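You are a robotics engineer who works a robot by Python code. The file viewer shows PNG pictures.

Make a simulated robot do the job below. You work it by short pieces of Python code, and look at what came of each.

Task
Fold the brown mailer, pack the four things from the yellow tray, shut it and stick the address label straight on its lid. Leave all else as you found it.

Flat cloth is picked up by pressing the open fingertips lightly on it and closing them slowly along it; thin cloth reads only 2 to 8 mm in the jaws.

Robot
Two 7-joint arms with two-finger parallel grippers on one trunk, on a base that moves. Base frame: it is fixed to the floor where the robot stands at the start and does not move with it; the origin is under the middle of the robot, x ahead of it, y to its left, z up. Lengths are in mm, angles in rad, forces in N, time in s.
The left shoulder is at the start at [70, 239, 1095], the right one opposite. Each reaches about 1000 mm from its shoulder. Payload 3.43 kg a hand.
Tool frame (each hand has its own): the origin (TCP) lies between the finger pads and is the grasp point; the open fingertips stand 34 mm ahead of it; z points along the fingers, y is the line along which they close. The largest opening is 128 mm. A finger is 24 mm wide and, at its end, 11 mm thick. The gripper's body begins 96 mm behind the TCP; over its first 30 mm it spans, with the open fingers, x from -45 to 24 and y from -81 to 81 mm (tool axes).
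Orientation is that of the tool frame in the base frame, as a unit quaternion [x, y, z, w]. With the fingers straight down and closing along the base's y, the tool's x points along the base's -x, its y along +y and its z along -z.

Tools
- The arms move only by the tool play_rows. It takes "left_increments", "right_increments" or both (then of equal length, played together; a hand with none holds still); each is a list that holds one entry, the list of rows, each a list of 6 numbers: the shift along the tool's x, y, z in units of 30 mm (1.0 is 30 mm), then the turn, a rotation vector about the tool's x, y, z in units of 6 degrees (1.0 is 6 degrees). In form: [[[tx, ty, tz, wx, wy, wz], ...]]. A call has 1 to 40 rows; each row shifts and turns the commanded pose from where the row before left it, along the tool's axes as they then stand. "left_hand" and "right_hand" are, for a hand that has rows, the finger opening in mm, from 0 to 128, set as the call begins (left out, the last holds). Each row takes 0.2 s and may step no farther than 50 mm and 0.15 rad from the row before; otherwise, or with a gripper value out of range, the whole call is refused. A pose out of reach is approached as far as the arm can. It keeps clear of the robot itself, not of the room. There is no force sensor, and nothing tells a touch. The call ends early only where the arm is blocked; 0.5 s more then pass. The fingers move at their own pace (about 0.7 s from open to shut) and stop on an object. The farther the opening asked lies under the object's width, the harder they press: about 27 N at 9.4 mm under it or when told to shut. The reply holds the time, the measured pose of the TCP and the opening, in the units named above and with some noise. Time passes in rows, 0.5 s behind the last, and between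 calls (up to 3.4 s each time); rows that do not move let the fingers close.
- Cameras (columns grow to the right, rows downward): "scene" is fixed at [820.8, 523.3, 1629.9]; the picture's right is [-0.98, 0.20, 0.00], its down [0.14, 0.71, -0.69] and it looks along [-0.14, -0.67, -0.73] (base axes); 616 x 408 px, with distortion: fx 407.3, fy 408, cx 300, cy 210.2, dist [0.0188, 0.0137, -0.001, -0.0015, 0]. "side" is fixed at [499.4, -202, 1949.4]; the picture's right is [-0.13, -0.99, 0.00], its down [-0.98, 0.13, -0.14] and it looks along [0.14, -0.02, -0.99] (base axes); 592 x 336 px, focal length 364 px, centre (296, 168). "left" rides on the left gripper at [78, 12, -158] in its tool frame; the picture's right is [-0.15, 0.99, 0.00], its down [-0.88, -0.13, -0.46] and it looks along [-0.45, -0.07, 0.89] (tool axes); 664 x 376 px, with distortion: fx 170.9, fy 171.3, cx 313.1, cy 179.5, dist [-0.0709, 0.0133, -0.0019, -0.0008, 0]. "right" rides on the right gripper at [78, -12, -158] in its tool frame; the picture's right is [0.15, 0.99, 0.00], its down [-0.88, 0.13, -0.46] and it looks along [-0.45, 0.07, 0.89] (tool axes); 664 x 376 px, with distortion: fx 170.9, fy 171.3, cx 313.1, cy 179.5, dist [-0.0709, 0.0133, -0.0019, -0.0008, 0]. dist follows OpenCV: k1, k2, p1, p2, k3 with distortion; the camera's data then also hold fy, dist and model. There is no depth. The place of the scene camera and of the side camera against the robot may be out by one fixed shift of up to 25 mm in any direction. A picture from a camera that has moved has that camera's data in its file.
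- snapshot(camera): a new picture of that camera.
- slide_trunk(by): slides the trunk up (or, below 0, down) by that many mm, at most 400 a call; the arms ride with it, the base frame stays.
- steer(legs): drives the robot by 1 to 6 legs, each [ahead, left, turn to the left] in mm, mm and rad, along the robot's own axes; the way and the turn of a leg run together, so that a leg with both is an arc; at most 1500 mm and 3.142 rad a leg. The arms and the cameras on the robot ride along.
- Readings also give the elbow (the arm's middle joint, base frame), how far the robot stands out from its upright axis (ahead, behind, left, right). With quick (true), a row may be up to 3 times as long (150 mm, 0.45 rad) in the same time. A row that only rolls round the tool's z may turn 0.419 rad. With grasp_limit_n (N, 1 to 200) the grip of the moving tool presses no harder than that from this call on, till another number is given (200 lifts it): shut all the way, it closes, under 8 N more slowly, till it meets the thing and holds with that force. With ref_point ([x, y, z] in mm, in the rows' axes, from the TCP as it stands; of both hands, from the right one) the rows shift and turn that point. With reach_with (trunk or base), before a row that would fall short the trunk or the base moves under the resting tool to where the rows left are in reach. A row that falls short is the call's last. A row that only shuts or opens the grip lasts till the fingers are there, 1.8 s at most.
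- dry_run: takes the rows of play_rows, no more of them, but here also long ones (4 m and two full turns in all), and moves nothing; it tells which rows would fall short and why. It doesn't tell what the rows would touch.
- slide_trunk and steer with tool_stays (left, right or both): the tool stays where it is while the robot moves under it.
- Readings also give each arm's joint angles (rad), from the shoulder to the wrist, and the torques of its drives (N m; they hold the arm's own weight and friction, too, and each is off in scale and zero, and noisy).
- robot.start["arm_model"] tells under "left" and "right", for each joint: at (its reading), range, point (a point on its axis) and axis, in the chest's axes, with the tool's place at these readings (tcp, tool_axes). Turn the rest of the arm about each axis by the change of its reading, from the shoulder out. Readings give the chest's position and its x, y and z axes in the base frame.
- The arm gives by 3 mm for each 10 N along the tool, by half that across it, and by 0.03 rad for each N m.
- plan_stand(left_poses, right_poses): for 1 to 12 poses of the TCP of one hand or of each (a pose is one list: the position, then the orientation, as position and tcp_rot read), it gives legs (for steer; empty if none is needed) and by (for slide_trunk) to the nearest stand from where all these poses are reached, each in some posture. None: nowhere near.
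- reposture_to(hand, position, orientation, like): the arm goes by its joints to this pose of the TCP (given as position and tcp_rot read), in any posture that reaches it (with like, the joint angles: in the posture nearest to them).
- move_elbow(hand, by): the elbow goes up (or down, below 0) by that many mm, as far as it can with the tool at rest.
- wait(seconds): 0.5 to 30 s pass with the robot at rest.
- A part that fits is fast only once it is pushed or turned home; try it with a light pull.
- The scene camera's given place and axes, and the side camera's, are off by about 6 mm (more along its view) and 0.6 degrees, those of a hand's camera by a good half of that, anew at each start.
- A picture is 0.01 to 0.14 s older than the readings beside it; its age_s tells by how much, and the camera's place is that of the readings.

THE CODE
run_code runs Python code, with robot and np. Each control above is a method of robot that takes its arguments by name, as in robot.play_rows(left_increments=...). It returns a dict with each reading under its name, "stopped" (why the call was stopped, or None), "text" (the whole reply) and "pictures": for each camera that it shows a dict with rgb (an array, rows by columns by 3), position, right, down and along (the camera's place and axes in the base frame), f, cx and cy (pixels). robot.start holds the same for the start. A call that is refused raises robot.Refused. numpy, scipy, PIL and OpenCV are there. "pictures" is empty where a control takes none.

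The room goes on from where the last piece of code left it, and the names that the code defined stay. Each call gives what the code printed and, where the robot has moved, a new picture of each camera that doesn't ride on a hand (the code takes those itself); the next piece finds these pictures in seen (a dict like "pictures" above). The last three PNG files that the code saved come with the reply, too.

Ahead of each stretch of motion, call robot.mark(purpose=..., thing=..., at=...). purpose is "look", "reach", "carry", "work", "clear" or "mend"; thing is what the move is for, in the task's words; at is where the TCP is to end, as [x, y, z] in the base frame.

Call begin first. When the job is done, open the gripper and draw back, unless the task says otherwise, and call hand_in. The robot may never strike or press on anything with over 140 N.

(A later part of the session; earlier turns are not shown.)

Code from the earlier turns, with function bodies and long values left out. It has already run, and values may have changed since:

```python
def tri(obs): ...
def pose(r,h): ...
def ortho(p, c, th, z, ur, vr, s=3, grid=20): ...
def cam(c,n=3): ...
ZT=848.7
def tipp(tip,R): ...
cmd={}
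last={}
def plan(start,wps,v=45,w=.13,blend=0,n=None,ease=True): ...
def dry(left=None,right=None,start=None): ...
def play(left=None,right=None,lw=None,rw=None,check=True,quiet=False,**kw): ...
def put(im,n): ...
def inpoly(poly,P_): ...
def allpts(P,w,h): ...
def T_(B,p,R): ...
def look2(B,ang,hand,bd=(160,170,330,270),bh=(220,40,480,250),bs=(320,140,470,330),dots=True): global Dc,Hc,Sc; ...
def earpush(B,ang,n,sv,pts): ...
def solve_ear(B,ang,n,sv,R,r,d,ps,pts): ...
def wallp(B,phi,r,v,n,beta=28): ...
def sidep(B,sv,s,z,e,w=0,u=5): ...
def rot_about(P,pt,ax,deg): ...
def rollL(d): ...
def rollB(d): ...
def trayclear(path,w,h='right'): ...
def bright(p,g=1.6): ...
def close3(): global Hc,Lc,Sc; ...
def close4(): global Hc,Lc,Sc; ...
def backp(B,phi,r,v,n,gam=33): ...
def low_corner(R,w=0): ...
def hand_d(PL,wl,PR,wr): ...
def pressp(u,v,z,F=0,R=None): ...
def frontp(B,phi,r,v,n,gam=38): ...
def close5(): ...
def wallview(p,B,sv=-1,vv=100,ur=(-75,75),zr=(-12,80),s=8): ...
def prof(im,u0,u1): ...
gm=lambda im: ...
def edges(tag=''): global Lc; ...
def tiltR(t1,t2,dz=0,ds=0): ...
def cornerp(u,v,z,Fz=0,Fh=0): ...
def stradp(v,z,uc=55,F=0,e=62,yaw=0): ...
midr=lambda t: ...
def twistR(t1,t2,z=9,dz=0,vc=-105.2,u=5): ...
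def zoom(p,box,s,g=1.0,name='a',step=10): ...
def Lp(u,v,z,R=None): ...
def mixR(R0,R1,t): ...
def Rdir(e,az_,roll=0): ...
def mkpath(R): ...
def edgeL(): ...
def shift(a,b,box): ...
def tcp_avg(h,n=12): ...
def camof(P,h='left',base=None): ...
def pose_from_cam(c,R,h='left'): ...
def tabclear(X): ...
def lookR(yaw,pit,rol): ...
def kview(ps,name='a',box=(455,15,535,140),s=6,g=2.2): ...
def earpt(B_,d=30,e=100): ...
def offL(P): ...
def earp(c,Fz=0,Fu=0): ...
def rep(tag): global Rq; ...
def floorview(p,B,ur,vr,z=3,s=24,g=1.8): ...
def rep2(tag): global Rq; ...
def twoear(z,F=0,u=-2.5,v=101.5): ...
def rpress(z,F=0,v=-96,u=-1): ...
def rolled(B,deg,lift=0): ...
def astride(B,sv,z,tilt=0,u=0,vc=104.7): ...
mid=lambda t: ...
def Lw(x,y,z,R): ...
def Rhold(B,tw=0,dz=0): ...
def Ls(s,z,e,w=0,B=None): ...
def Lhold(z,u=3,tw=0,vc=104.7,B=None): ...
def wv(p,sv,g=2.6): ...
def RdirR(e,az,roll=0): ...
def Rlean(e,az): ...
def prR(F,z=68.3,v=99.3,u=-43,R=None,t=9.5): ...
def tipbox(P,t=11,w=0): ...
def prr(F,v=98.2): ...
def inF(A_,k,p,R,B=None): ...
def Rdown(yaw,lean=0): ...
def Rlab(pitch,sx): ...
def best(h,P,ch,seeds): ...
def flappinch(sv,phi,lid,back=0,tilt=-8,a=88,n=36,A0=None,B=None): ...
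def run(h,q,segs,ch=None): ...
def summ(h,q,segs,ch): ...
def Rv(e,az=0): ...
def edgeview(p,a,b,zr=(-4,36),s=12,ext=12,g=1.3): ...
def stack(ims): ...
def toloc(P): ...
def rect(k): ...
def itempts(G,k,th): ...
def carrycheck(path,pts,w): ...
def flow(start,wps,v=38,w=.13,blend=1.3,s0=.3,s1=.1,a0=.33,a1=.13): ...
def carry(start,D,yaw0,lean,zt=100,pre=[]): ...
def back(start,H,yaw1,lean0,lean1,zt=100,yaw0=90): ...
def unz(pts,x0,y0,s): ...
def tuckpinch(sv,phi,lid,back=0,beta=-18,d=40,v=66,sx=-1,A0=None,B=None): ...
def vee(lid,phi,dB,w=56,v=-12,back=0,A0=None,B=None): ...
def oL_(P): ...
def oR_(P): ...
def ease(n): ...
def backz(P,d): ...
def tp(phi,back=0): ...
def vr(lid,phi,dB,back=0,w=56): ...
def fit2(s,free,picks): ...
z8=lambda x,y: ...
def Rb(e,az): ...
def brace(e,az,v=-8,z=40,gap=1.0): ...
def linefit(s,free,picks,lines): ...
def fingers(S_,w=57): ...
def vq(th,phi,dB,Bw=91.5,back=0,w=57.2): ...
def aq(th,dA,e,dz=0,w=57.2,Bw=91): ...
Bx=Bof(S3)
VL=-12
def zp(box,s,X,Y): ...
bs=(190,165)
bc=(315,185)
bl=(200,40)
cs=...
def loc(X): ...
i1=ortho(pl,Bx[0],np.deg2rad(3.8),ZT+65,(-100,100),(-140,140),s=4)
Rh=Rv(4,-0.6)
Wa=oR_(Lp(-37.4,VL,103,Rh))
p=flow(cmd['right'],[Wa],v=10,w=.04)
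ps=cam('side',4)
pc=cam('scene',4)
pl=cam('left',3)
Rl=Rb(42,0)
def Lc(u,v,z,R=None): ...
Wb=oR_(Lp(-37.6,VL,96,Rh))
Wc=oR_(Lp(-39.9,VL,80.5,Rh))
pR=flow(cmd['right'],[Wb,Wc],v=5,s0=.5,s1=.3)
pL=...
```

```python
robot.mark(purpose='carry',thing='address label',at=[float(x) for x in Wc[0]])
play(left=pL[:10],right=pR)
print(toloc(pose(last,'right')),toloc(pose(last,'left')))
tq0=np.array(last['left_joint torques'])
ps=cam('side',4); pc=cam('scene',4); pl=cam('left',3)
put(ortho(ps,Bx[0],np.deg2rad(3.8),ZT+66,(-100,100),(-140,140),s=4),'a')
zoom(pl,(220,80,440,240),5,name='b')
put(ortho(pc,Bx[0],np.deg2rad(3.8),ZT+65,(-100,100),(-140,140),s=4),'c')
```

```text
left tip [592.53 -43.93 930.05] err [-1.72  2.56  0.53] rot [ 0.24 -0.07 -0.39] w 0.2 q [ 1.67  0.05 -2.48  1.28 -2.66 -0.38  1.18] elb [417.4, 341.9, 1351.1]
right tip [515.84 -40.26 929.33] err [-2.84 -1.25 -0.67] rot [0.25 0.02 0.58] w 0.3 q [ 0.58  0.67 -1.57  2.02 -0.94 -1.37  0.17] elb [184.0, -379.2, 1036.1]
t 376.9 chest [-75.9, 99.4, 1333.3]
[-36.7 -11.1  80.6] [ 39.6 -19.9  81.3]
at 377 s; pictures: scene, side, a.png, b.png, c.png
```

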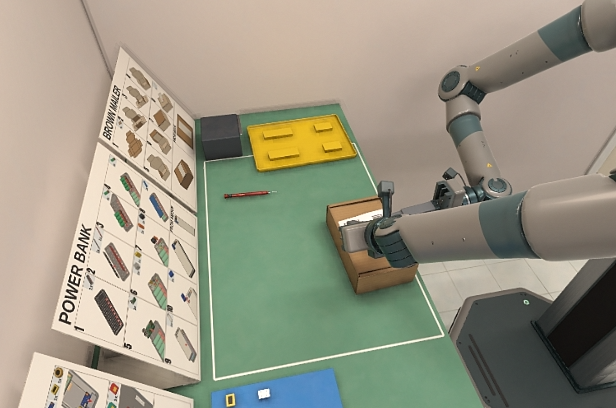

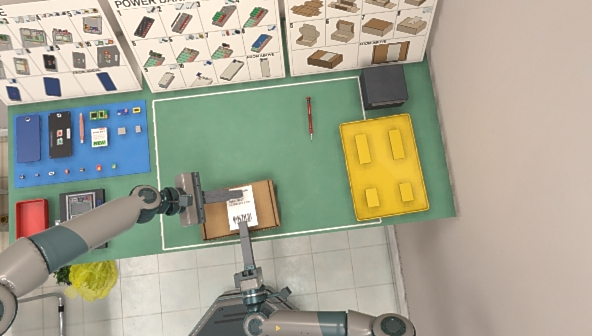

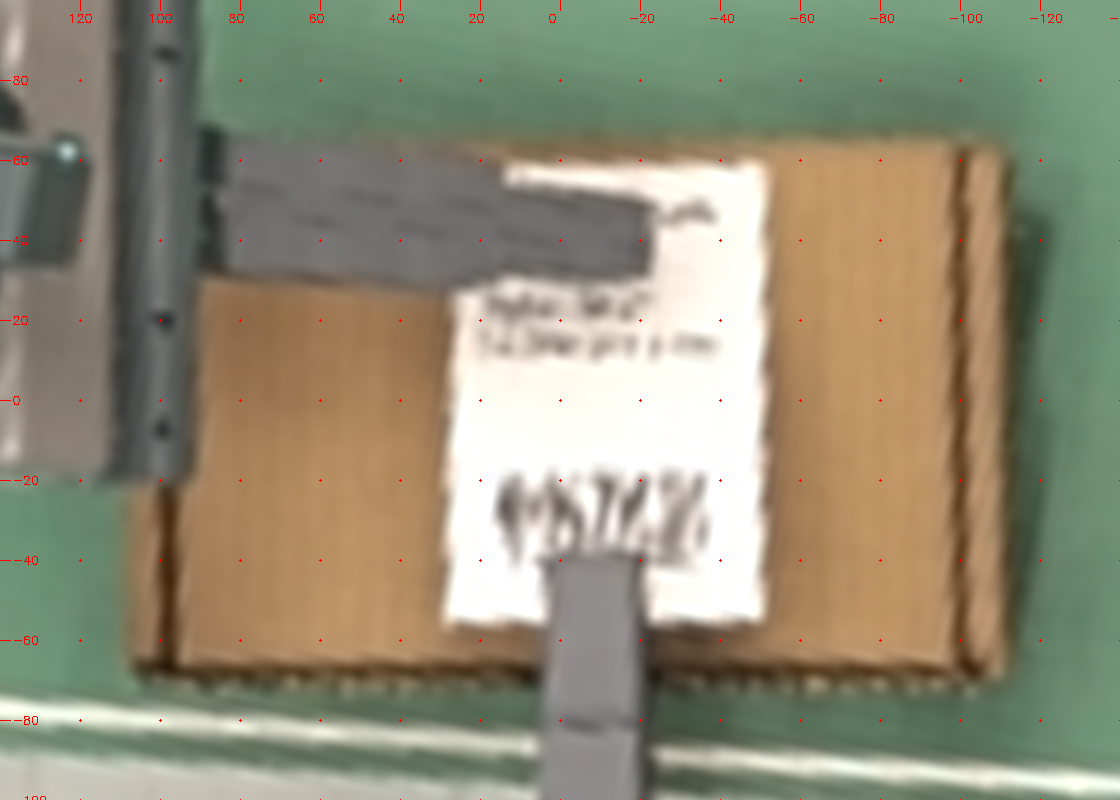

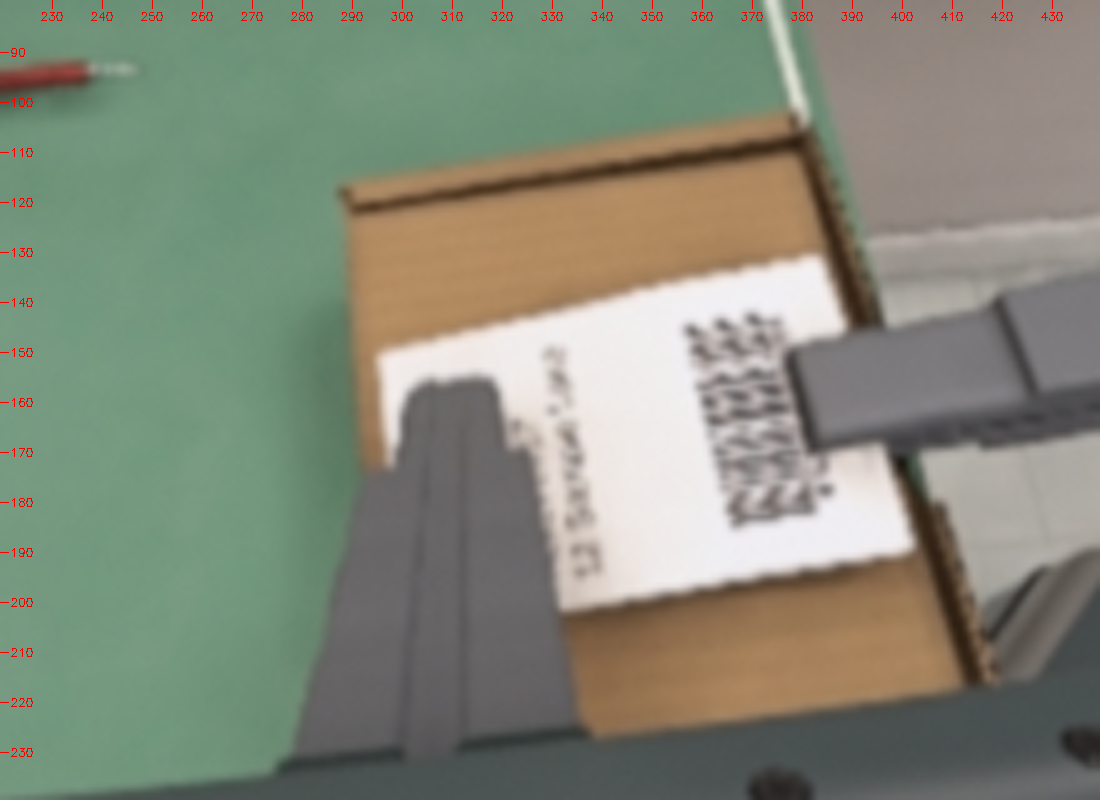

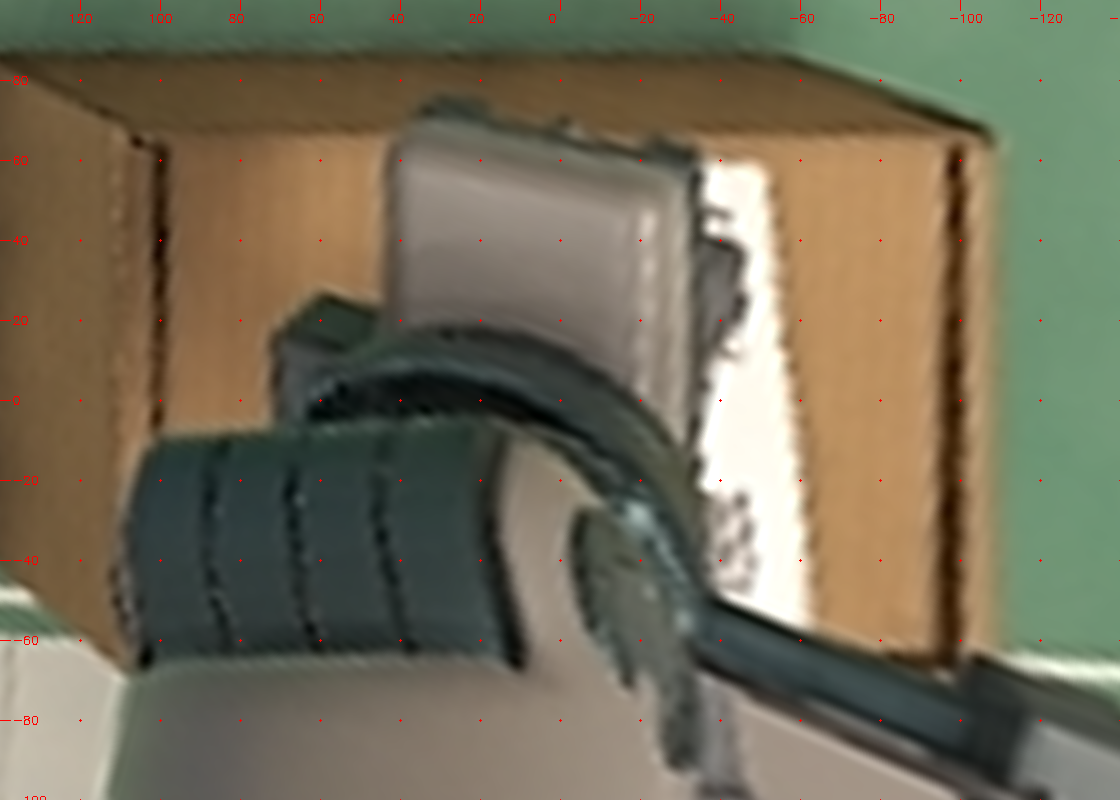

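```python
robot.mark(purpose='work',thing='address label',at=[float(x) for x in pL[-1][0]])
play(left=pL[10:])
print(toloc(pose(last,'left')), np.round(np.array(last['left_joint torques'])-tq0,2))
ps=cam('side',4); pl=cam('left',3); pr=cam('right',3)
put(ortho(ps,Bx[0],np.deg2rad(3.8),ZT+66,(-100,100),(-140,140),s=4),'a')
zoom(pl,(220,80,440,240),5,name='b'); zoom(pr,(260,90,420,230),6,name='c');
```

```text
left tip [593.32 -43.91 924.05] err [-1.07  3.46  5.43] rot [ 0.03 -0.37 -0.44] w 0.2 q [ 1.65  0.05 -2.48  1.27 -2.66 -0.39  1.17] elb [418.4, 341.7, 1341.5]
t 378.0 chest [-77.2, 99.4, 1333.6]
[ 40.4 -19.9  75.3] [-5.46 -0.74 -3.56  1.1  -0.65  0.64  0.04]
at 378 s; pictures: scene, side, a.png, b.png, c.png
```

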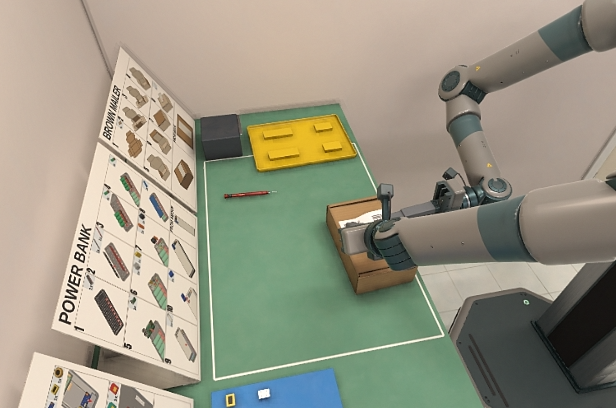

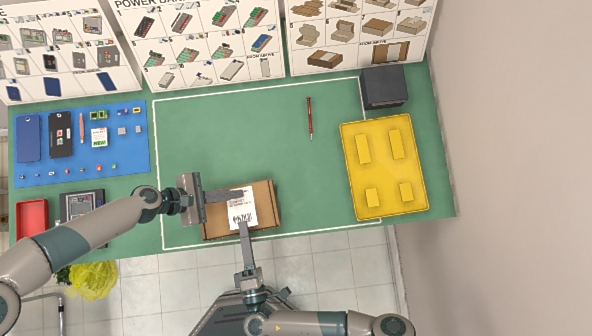

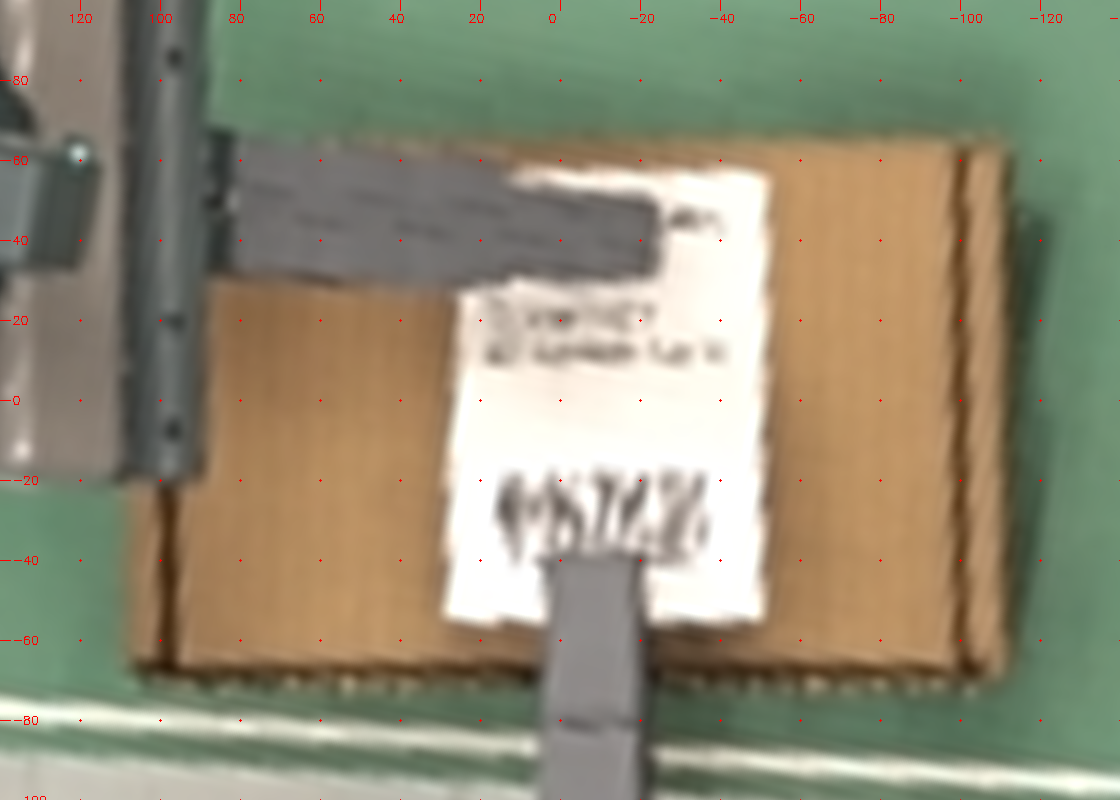

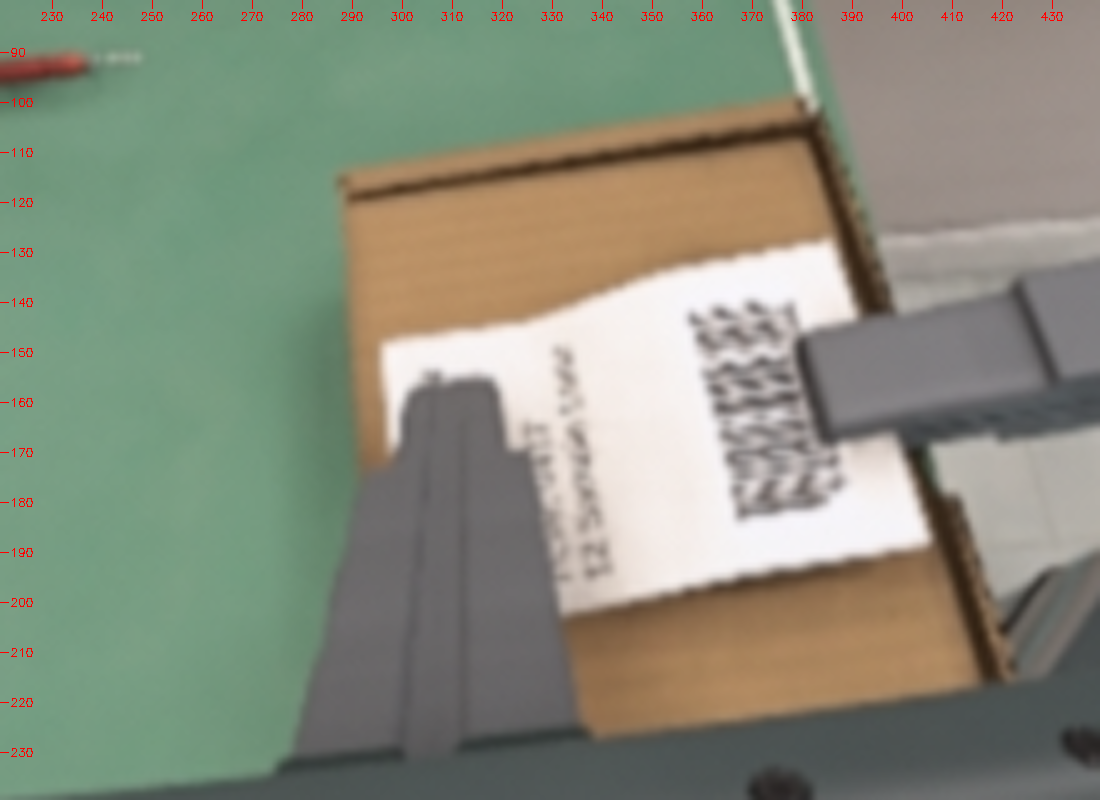

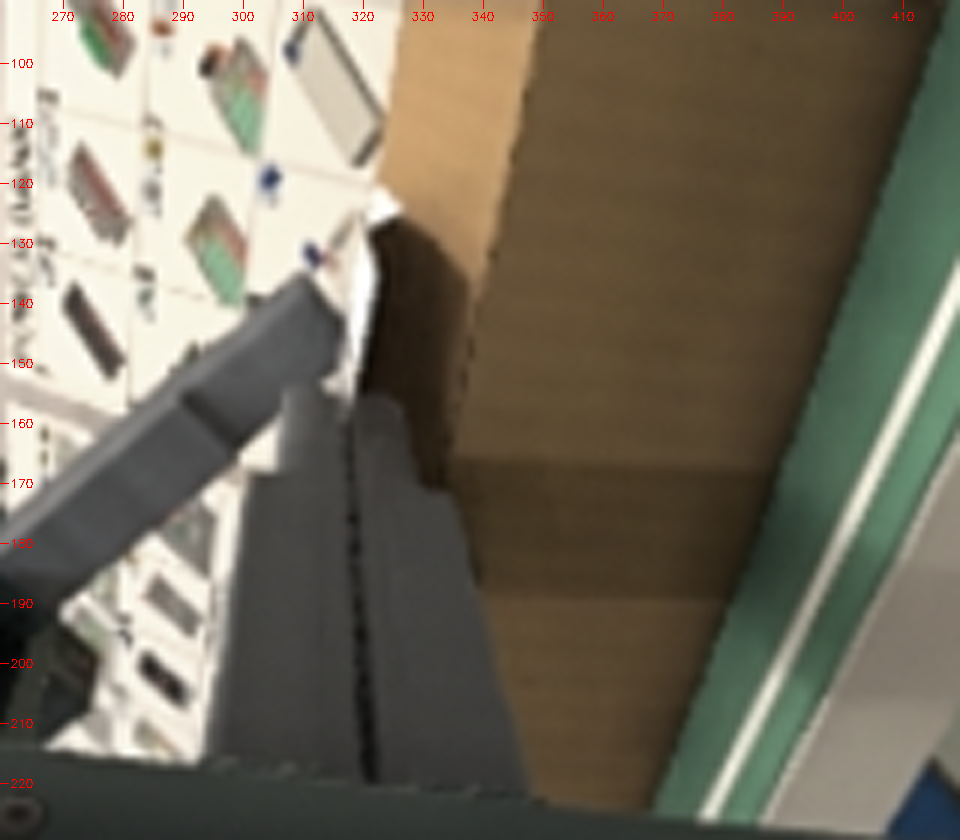

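```python
P0=cmd['right']; P1_=(P0[0]+np.array([0,0,1.0]),P0[1]); P2_=backz(P1_,60)
print(toloc(P2_))
p=[P1_,P1_]+flow(P1_,[P2_],v=18,s0=.2,s1=.3)
robot.mark(purpose='clear',thing='address label',at=[float(x) for x in P2_[0]])
play(right=p,rw=7.5)
print(toloc(pose(last,'right')),toloc(pose(last,'left')))
ps=cam('side',4); pl=cam('left',3); pr=cam('right',3)
put(ortho(ps,Bx[0],np.deg2rad(3.8),ZT+66,(-120,100),(-140,140),s=4),'a')
zoom(pl,(220,80,440,240),5,name='b'); zoom(pr,(260,90,420,230),6,name='c');
```

```text
[-93.6  -9.8  86.5]
right tip [455.74 -42.93 932.69] err [-3.18 -0.61 -2.46] rot [0.07 0.07 0.64] w 6.6 q [ 0.5   0.7  -1.6   2.13 -1.03 -1.46  0.13] elb [153.2, -390.6, 1028.6]
t 381.1 chest [-76.8, 99.8, 1333.7]
[-96.8  -9.8  84. ] [ 40.6 -20.1  75.3]
at 381 s; pictures: scene, side, a.png, b.png, c.png
```

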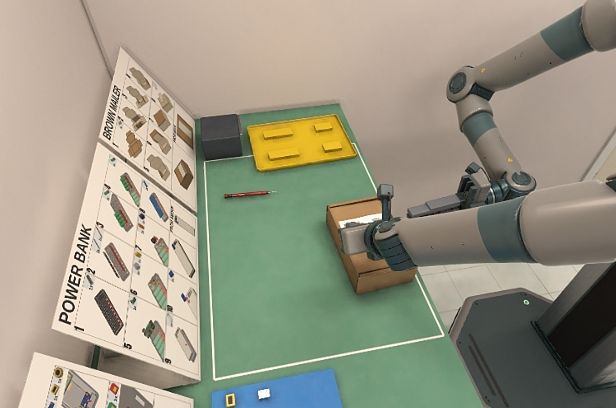

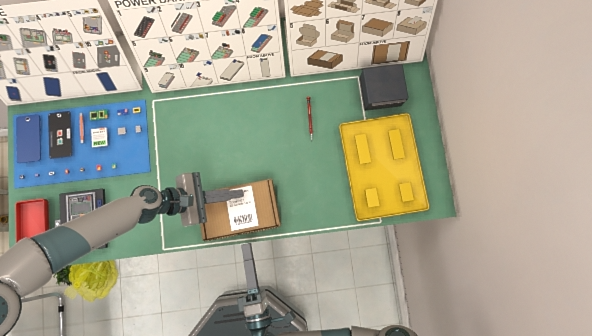

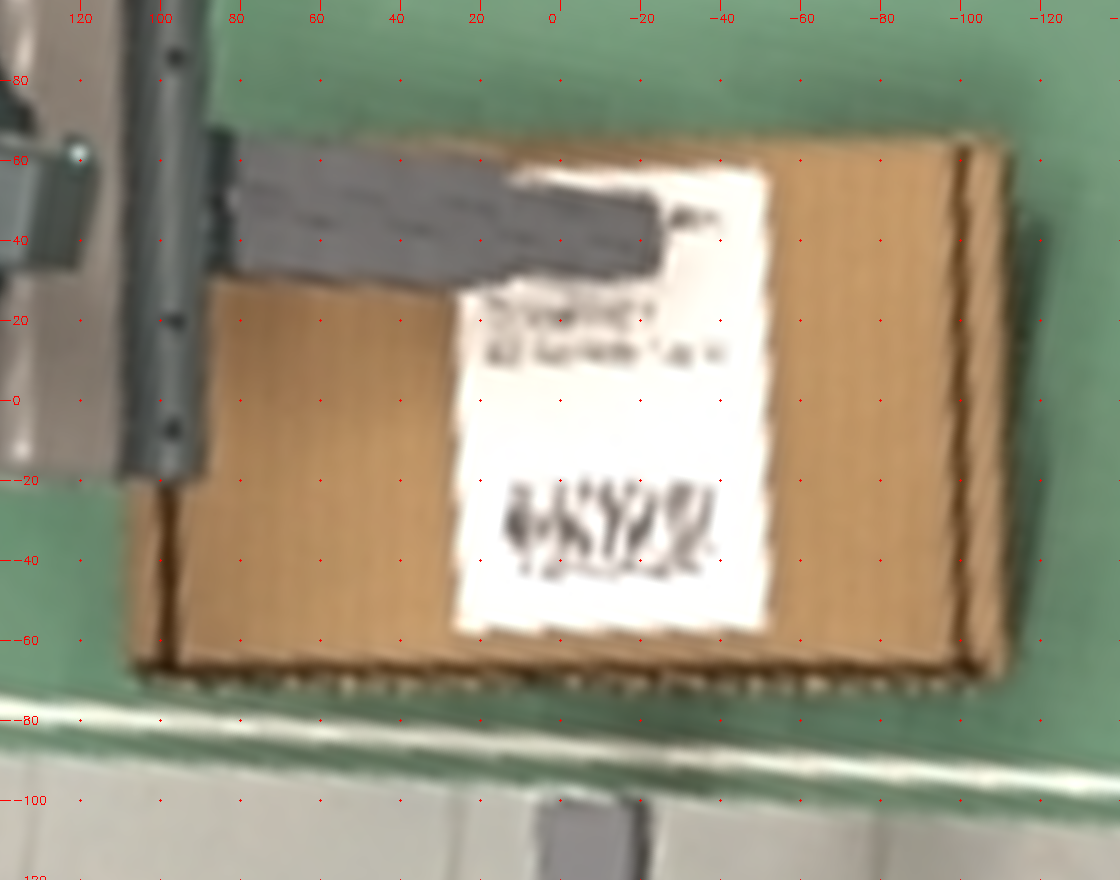

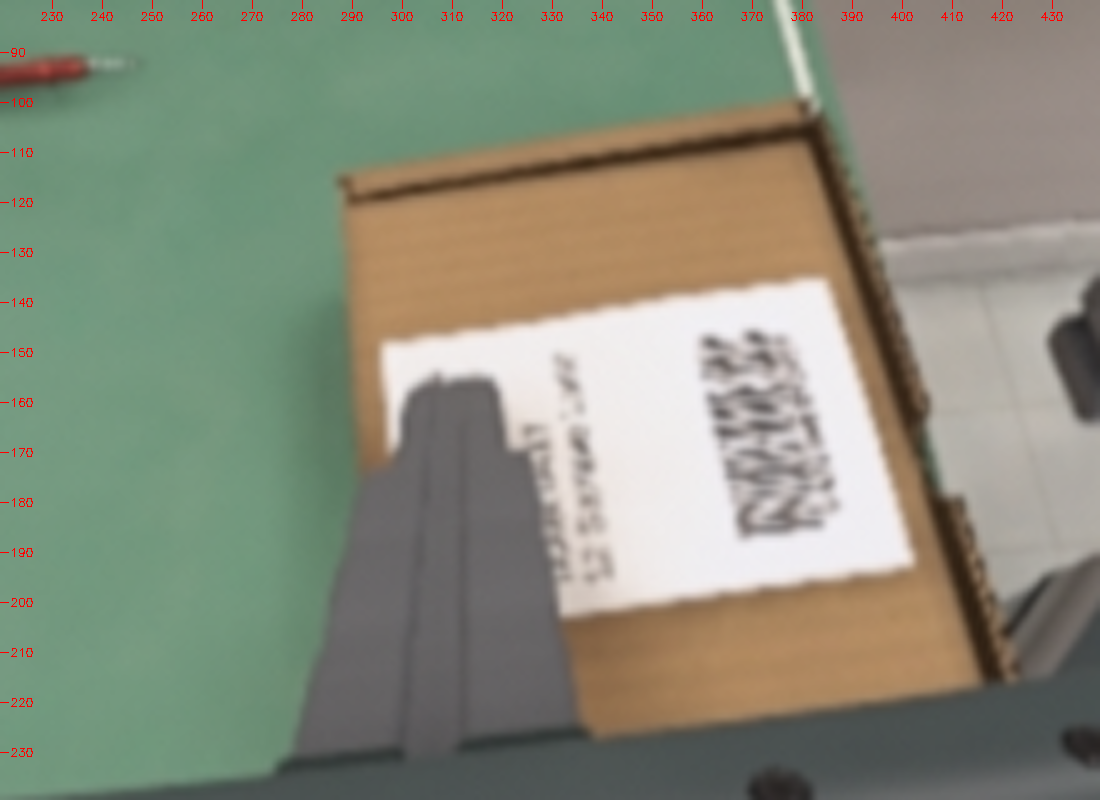

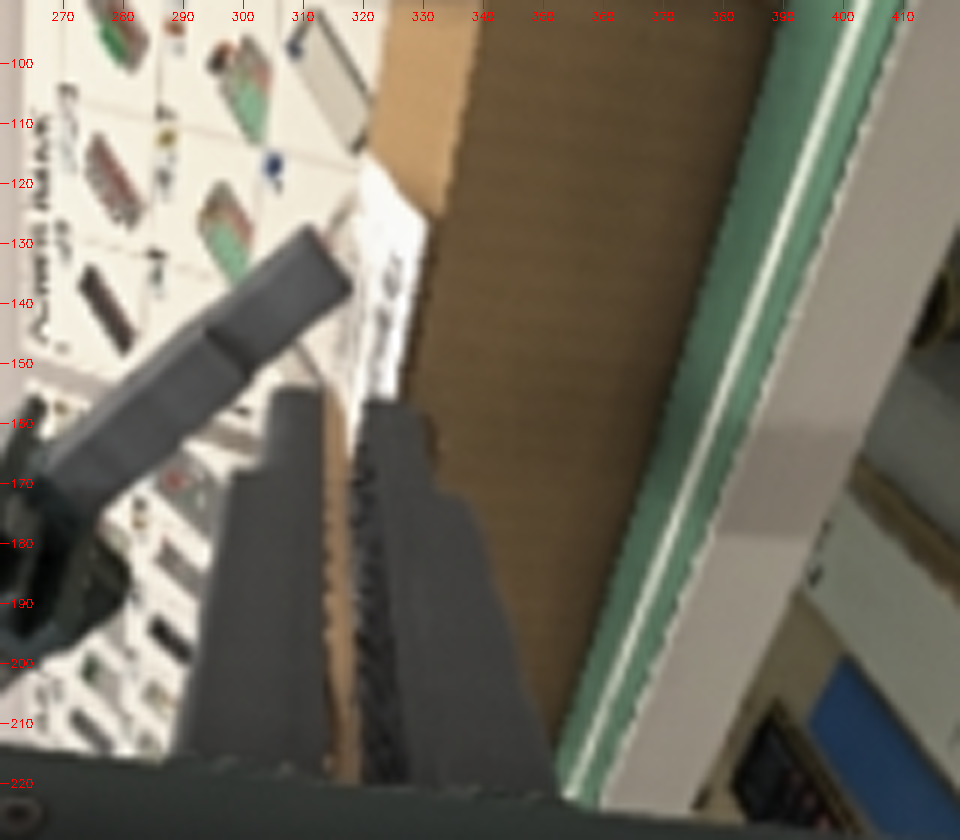

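```python
def pat(u0,v0,u1,v1,zc,zp_):
    a=flow(cmd['left'],[Lc(u0,v0,72),Lc(u0*.75+u1*.25,v0*.75+v1*.25,80),Lc(u0*.25+u1*.75,v0*.25+v1*.75,80),Lc(u1,v1,zc+6),Lc(u1,v1,zc+1)],v=12,blend=.8,s0=.4,s1=.25,a1=.2)
    b=plan(a[-1],[Lc(u1,v1-.33*(zc-zp_),zp_)],n=2,ease=False)
    return a+b+[b[-1]]
p=pat(40,-11,0,-13,66.3,61.8)
for P in p: print(np.round(toloc(P),1))
robot.mark(purpose='work',thing='address label',at=[float(x) for x in p[-1][0]])
play(left=p)
print(toloc(pose(last,'left')), np.round(np.array(last['left_joint torques'])-tq0,2))
ps=cam('side',4); pl=cam('left',3); pr=cam('right',3)
put(ortho(ps,Bx[0],np.deg2rad(3.8),ZT+66,(-120,100),(-140,140),s=4),'a')
zoom(pl,(200,80,420,240),5,name='b'); zoom(pr,(260,30,420,200),6,name='c');
```

```text
[ 41.  -22.9  76.3]
[ 34.9 -22.9  84. ]
[ 24.  -23.5  86.9]
[ 13.3 -24.   86.7]
[  5.9 -24.4  82.8]
[  1.8 -24.6  78.1]
[  1.3 -24.6  74.2]
[  1.3 -25.4  71.5]
[  1.3 -26.1  68.7]
[  1.3 -26.1  68.7]
left tip [552.98 -50.67 923.01] err [-1.64  2.09  5.53] rot [-0.11 -0.3  -0.47] w 0.2 q [ 1.65  0.09 -2.43  1.42 -2.63 -0.25  1.1 ] elb [417.7, 358.9, 1343.9]
t 383.3 chest [-77.0, 100.0, 1333.9]
[ -0.3 -24.   74.3] [-6.34 -0.7  -2.93  1.67 -0.51  0.68  0.04]
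at 383 s; pictures: scene, side, a.png, b.png, c.png
```

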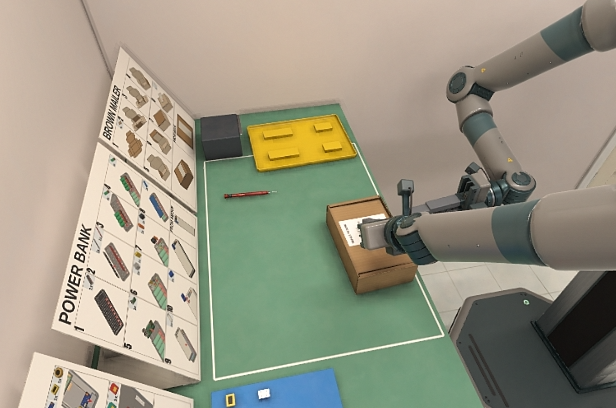

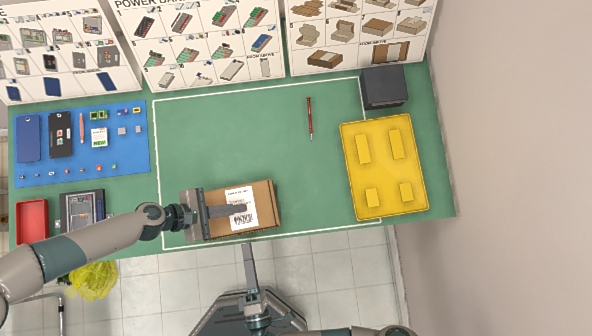

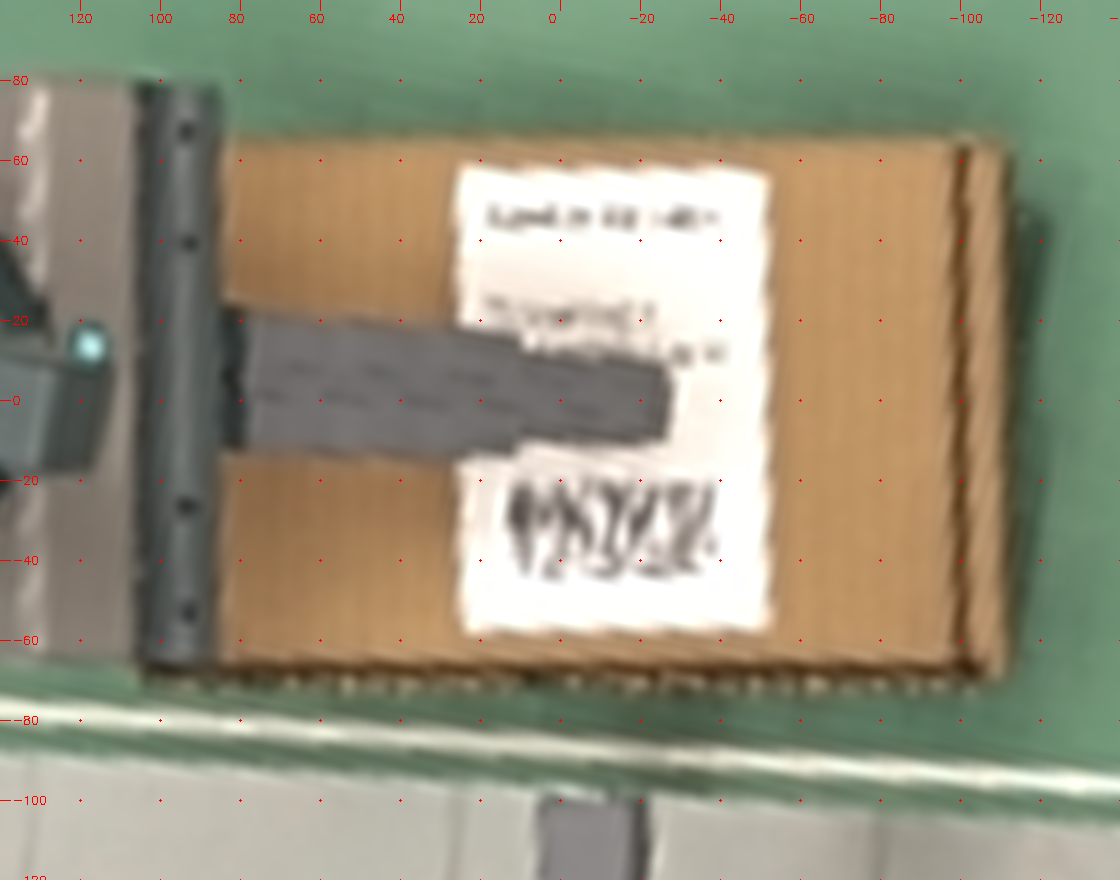

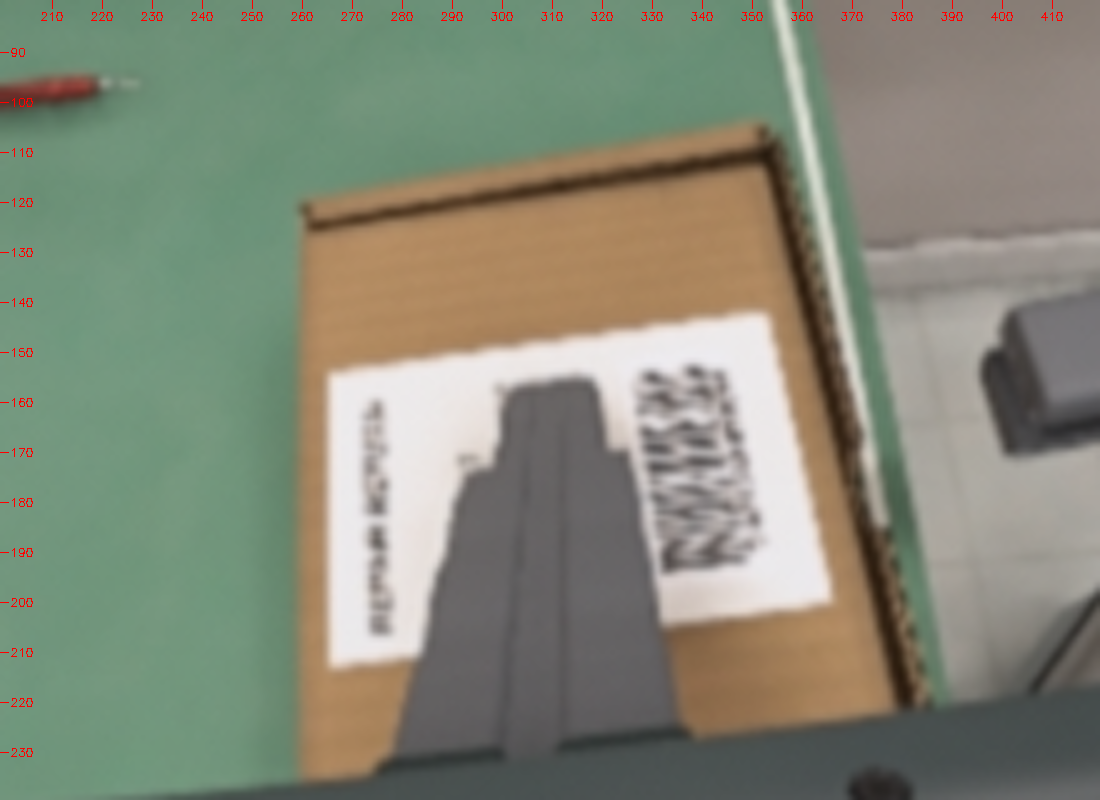

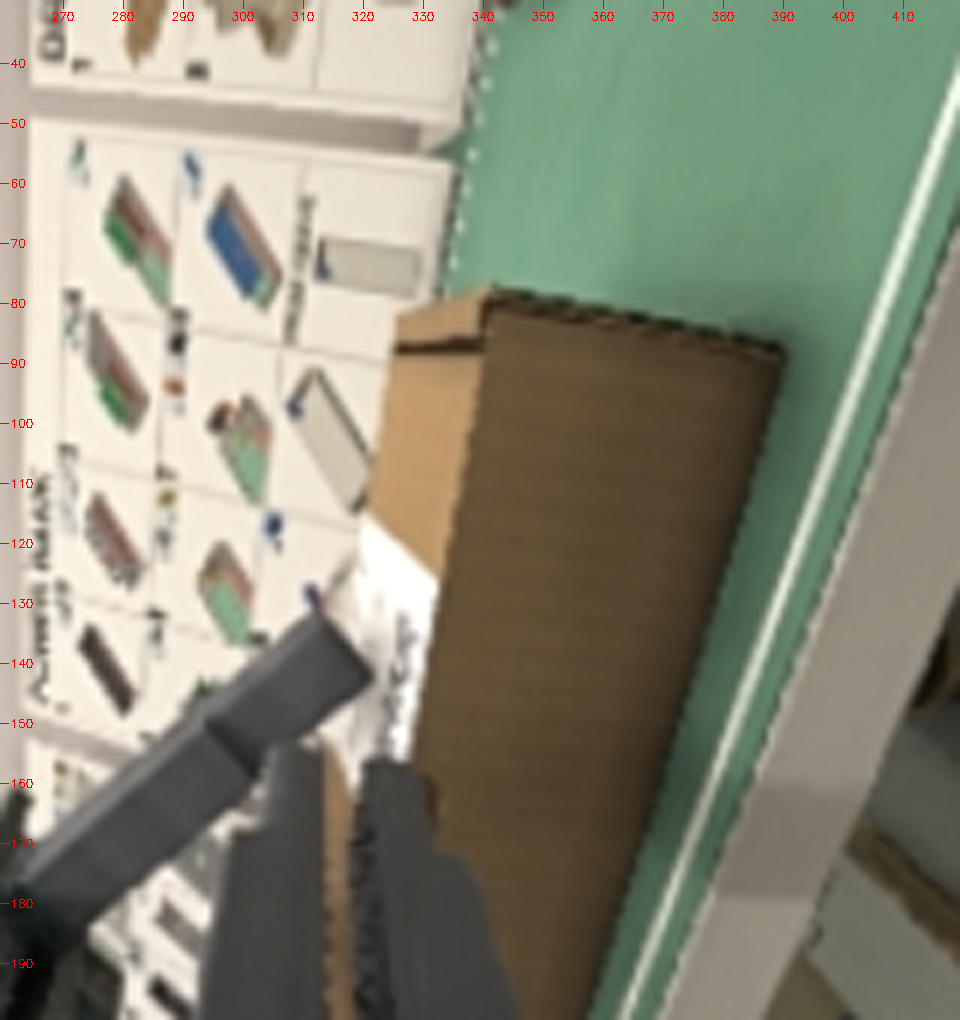

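```python
p=pat(0,-13,-38,-13,65.2,60.6)
print(min(hand_d(P,0,cmd['right'],7)[0] for P in p[-4:]))
robot.mark(purpose='work',thing='address label',at=[float(x) for x in p[-1][0]])
play(left=p)
print(toloc(pose(last,'left')), np.round(np.array(last['left_joint torques'])-tq0,2))
ps=cam('side',4); pl=cam('left',3); pr=cam('right',3)
put(ortho(ps,Bx[0],np.deg2rad(3.8),ZT+66,(-120,100),(-140,140),s=4),'a')
zoom(pl,(180,80,400,240),5,name='b'); zoom(pr,(260,30,420,200),6,name='c');
```

```text
38.8
left tip [514.2  -51.65 923.19] err [-2.52  3.64  6.93] rot [-0.08 -0.26 -0.4 ] w 0.2 q [ 1.65  0.13 -2.38  1.57 -2.55 -0.13  0.98] elb [417.3, 374.9, 1343.4]
t 385.3 chest [-78.8, 99.3, 1333.3]
[-39.1 -22.4  74.5] [-5.76 -0.35 -2.    1.9  -0.48  0.63  0.06]
at 385 s; pictures: scene, side, a.png, b.png, c.png
```

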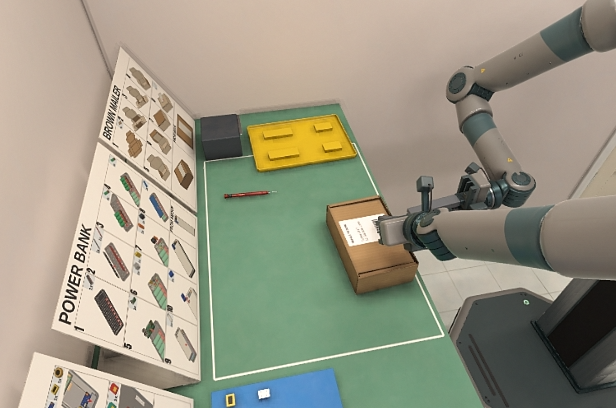

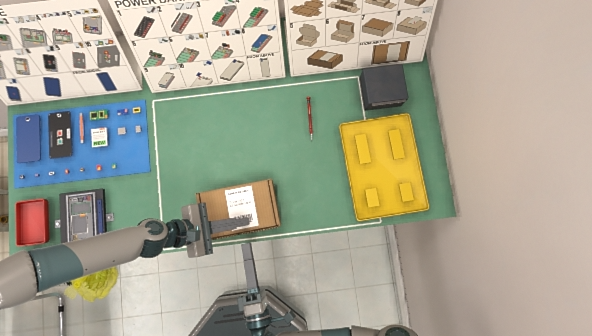

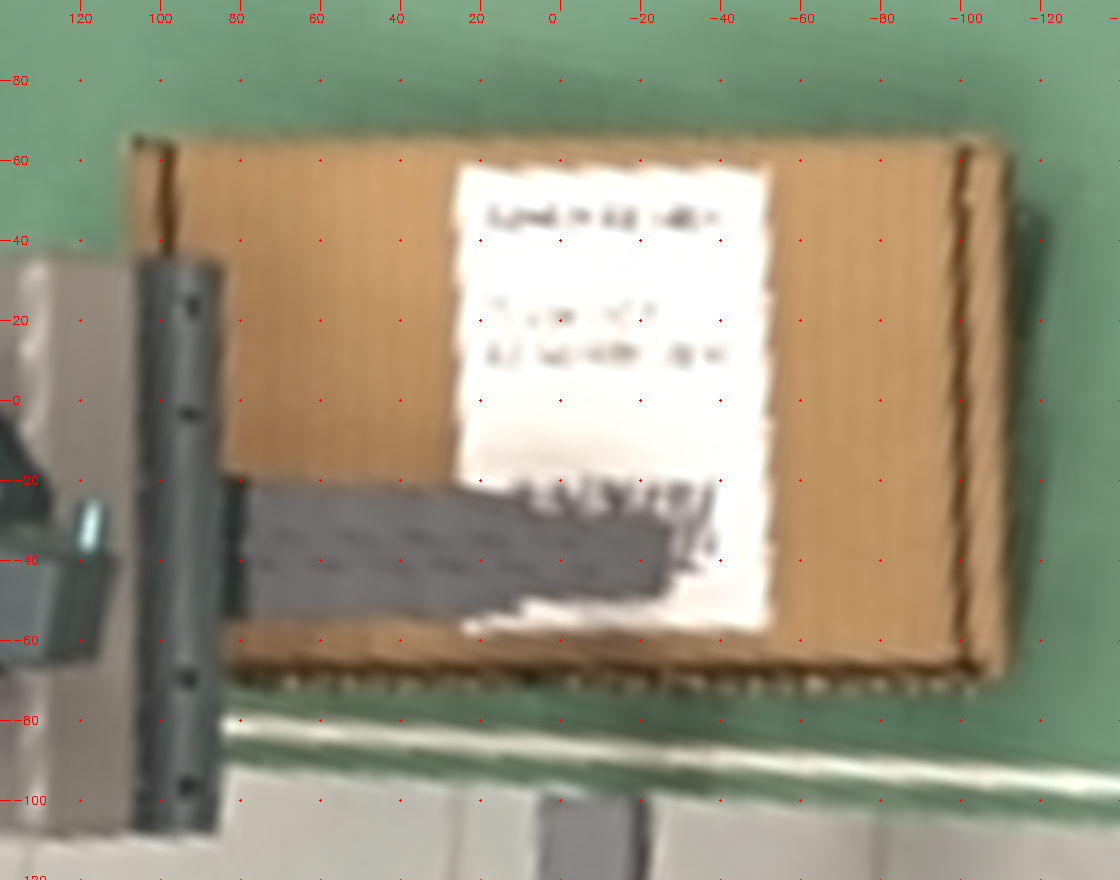

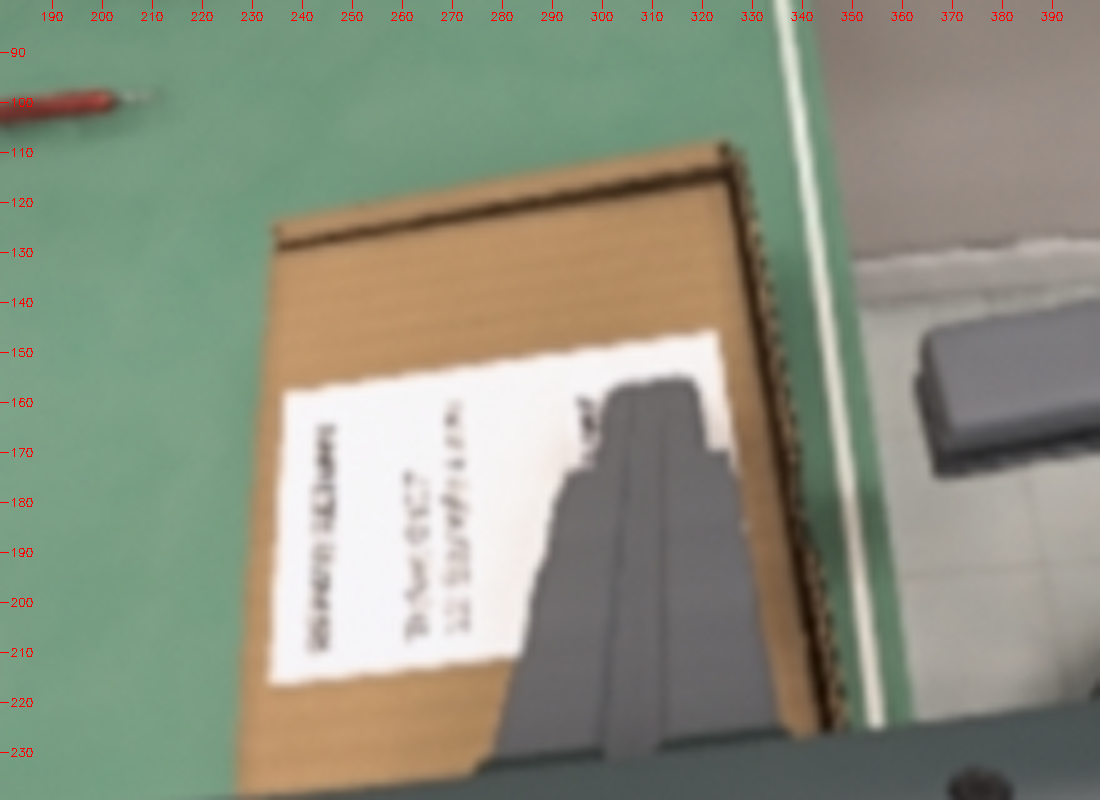

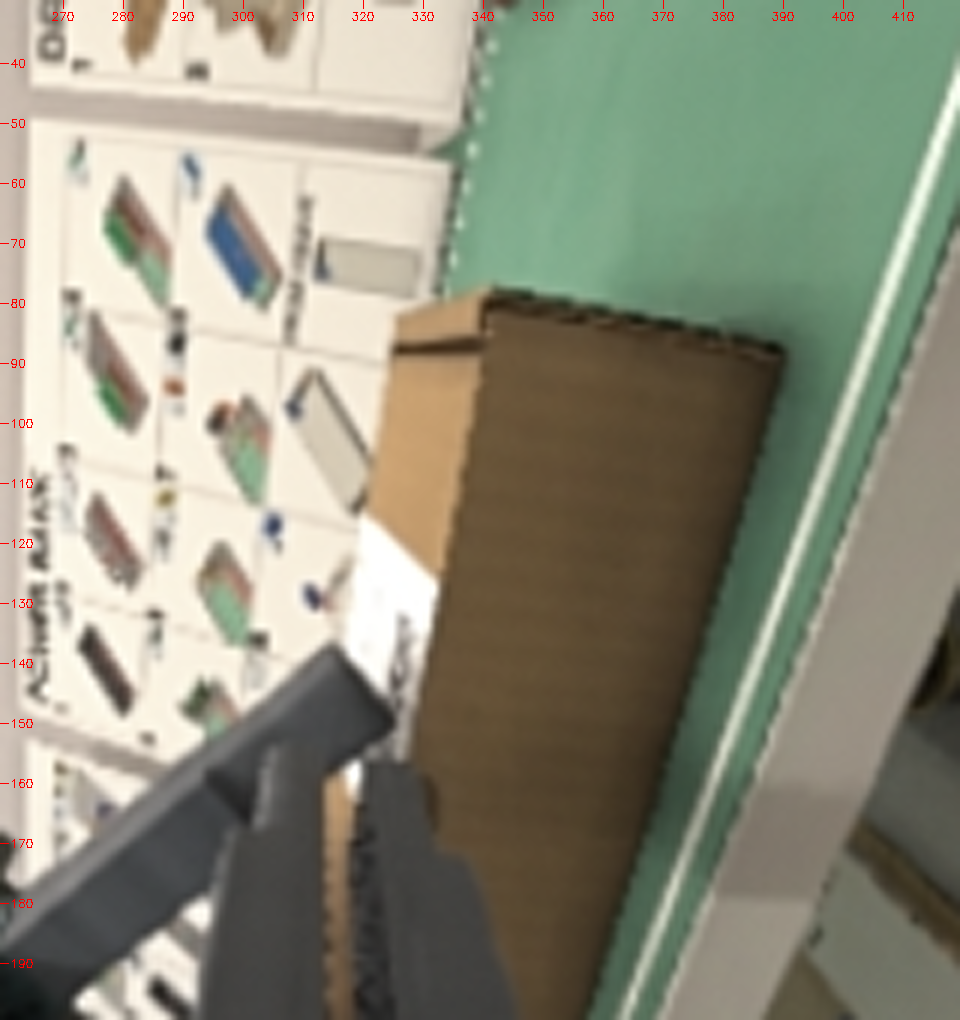

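```python
L1=Lc(-38,-8,92); L2=Lp(-35,185,215,Rb(40,0))
R1=tipp([450,-62,950],Bx[1]@Rv(5,0)); R2=tipp([430,-250,1050],Rv(15,10))
pL1=flow(cmd['left'],[Lc(-38,-13,70),L1],v=14,s0=.4,s1=.9); pR1=plan(cmd['right'],[R1],n=len(pL1),ease=False)
pL2=flow(L1,[L2],v=36,s0=.4,s1=.15); pR2=flow(R1,[R2],v=34,s0=.4,s1=.15)
print(len(pL1),len(pL2),len(pR2))
ch=last['chest position']
print(summ('left',np.array(last['left_joint angles']),[pL1,pL2],ch)); print(summ('right',np.array(last['right_joint angles']),[pR1,pR2],ch))
n=max(len(pL2),len(pR2)); pL2+= [pL2[-1]]*(n-len(pL2)); pR2+=[pR2[-1]]*(n-len(pR2))
print(dry(pL1+pL2,pR1+pR2))
print([hand_d(a,0,b,7)[0] for a,b in zip(pL1,pR1)],[hand_d(a,w,b,w)[0] for a,b,w in zip(pL2,pR2,[60,80,80,80,80])])
for P,w in zip([R1]+pR2[:3],[80]*4): print(np.round(allpts(P,w,'right').min(0)),np.round(allpts(P,w,'right').max(0)))
```

```text
3 10 10
(array([ 2.03,  0.54, -2.57,  1.87, -2.77, -0.38,  1.11]), '0.12/360 0.00!/376')
(array([ 0.38,  1.46, -1.21,  2.47, -0.72, -0.92,  0.29]), '0.32/-408 0.04/-561')
every row is in reach
[np.float64(43.1), np.float64(49.5), np.float64(54.9)] [np.float64(40.5), np.float64(81.8), np.float64(137.4), np.float64(193.6), np.float64(243.5)]
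[ 148. -176.  897.] [ 455.  -27. 1026.]
[ 146. -194.  906.] [ 454.  -44. 1038.]
[ 143. -222.  921.] [ 453.  -71. 1057.]
[ 141. -254.  936.] [ 452. -101. 1079.]
at 385 s; pictures: scene, side
```

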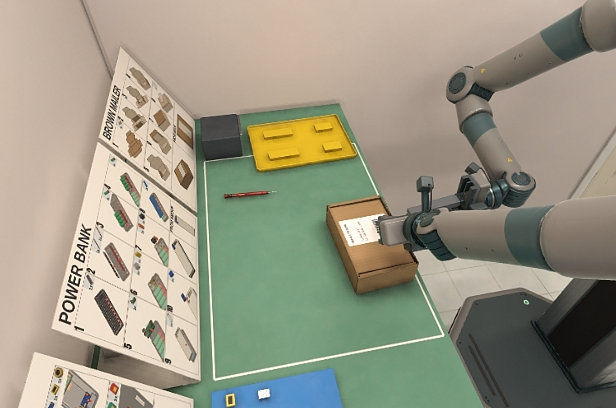

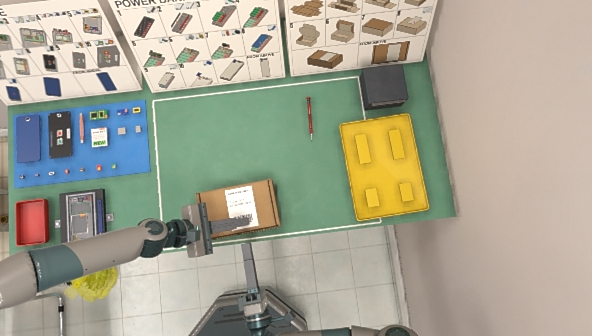

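```python
qL=np.array(last['left_joint angles']); qR=np.array(last['right_joint angles'])
L1=Lc(-36,22,112,Rb(40,0))
R1=tipp([450,-78,958],Bx[1]@Rv(6,-1))
pL1=flow(cmd['left'],[Lc(-38,-13,74),L1],v=20,s0=.3,s1=.8); pR1=plan(cmd['right'],[R1],n=len(pL1),ease=True)
for L2 in [Lp(-20,175,195,Rb(32,0)),Lp(-10,170,200,Rb(28,0)),Lp(-20,160,190,Rb(35,0))]:
    print(summ('left',qL,[pL1,flow(L1,[L2],v=34,s0=.4,s1=.15)],ch))
for R2 in [tipp([450,-190,1030],Rv(12,0)),tipp([450,-200,1030],Rv(12,-10)),tipp([450,-170,1040],Rv(15,-5))]:
    print(summ('right',qR,[pR1,flow(R1,[R2],v=30,s0=.4,s1=.15)],ch))
print(len(pL1),hand_d(L1,80,R1,80))
for P in pL1: print(np.round(toloc(P),1))
```

```text
(array([ 1.9 ,  0.55, -2.57,  1.77, -2.52, -0.48,  0.81]), '0.12/360 0.00/414')
(array([ 1.87,  0.56, -2.55,  1.72, -2.48, -0.55,  0.76]), '0.12/360 0.02/415')
(array([ 1.92,  0.5 , -2.57,  1.78, -2.53, -0.43,  0.85]), '0.12/360 0.00!/411')
(array([ 0.33,  1.09, -1.15,  2.48, -0.67, -1.28, -0.01]), '0.28/-418 0.03/-505')
(array([ 0.27,  0.96, -1.07,  2.48, -0.68, -1.48, -0.12]), '0.28/-418 0.03/-472')
(array([ 0.34,  0.95, -1.09,  2.51, -0.57, -1.48, -0.19]), '0.28/-418 0.00!/-470')
5 (np.float64(43.6), array([-86.,   3., 128.]))
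[-36.7 -25.3  74.7]
[-36.5 -19.9  85.2]
[-35.9  -9.6  97.2]
[-35.3   1.1 108.8]
[-34.7  10.7 119.2]
at 385 s; pictures: none, as the robot has not moved
```

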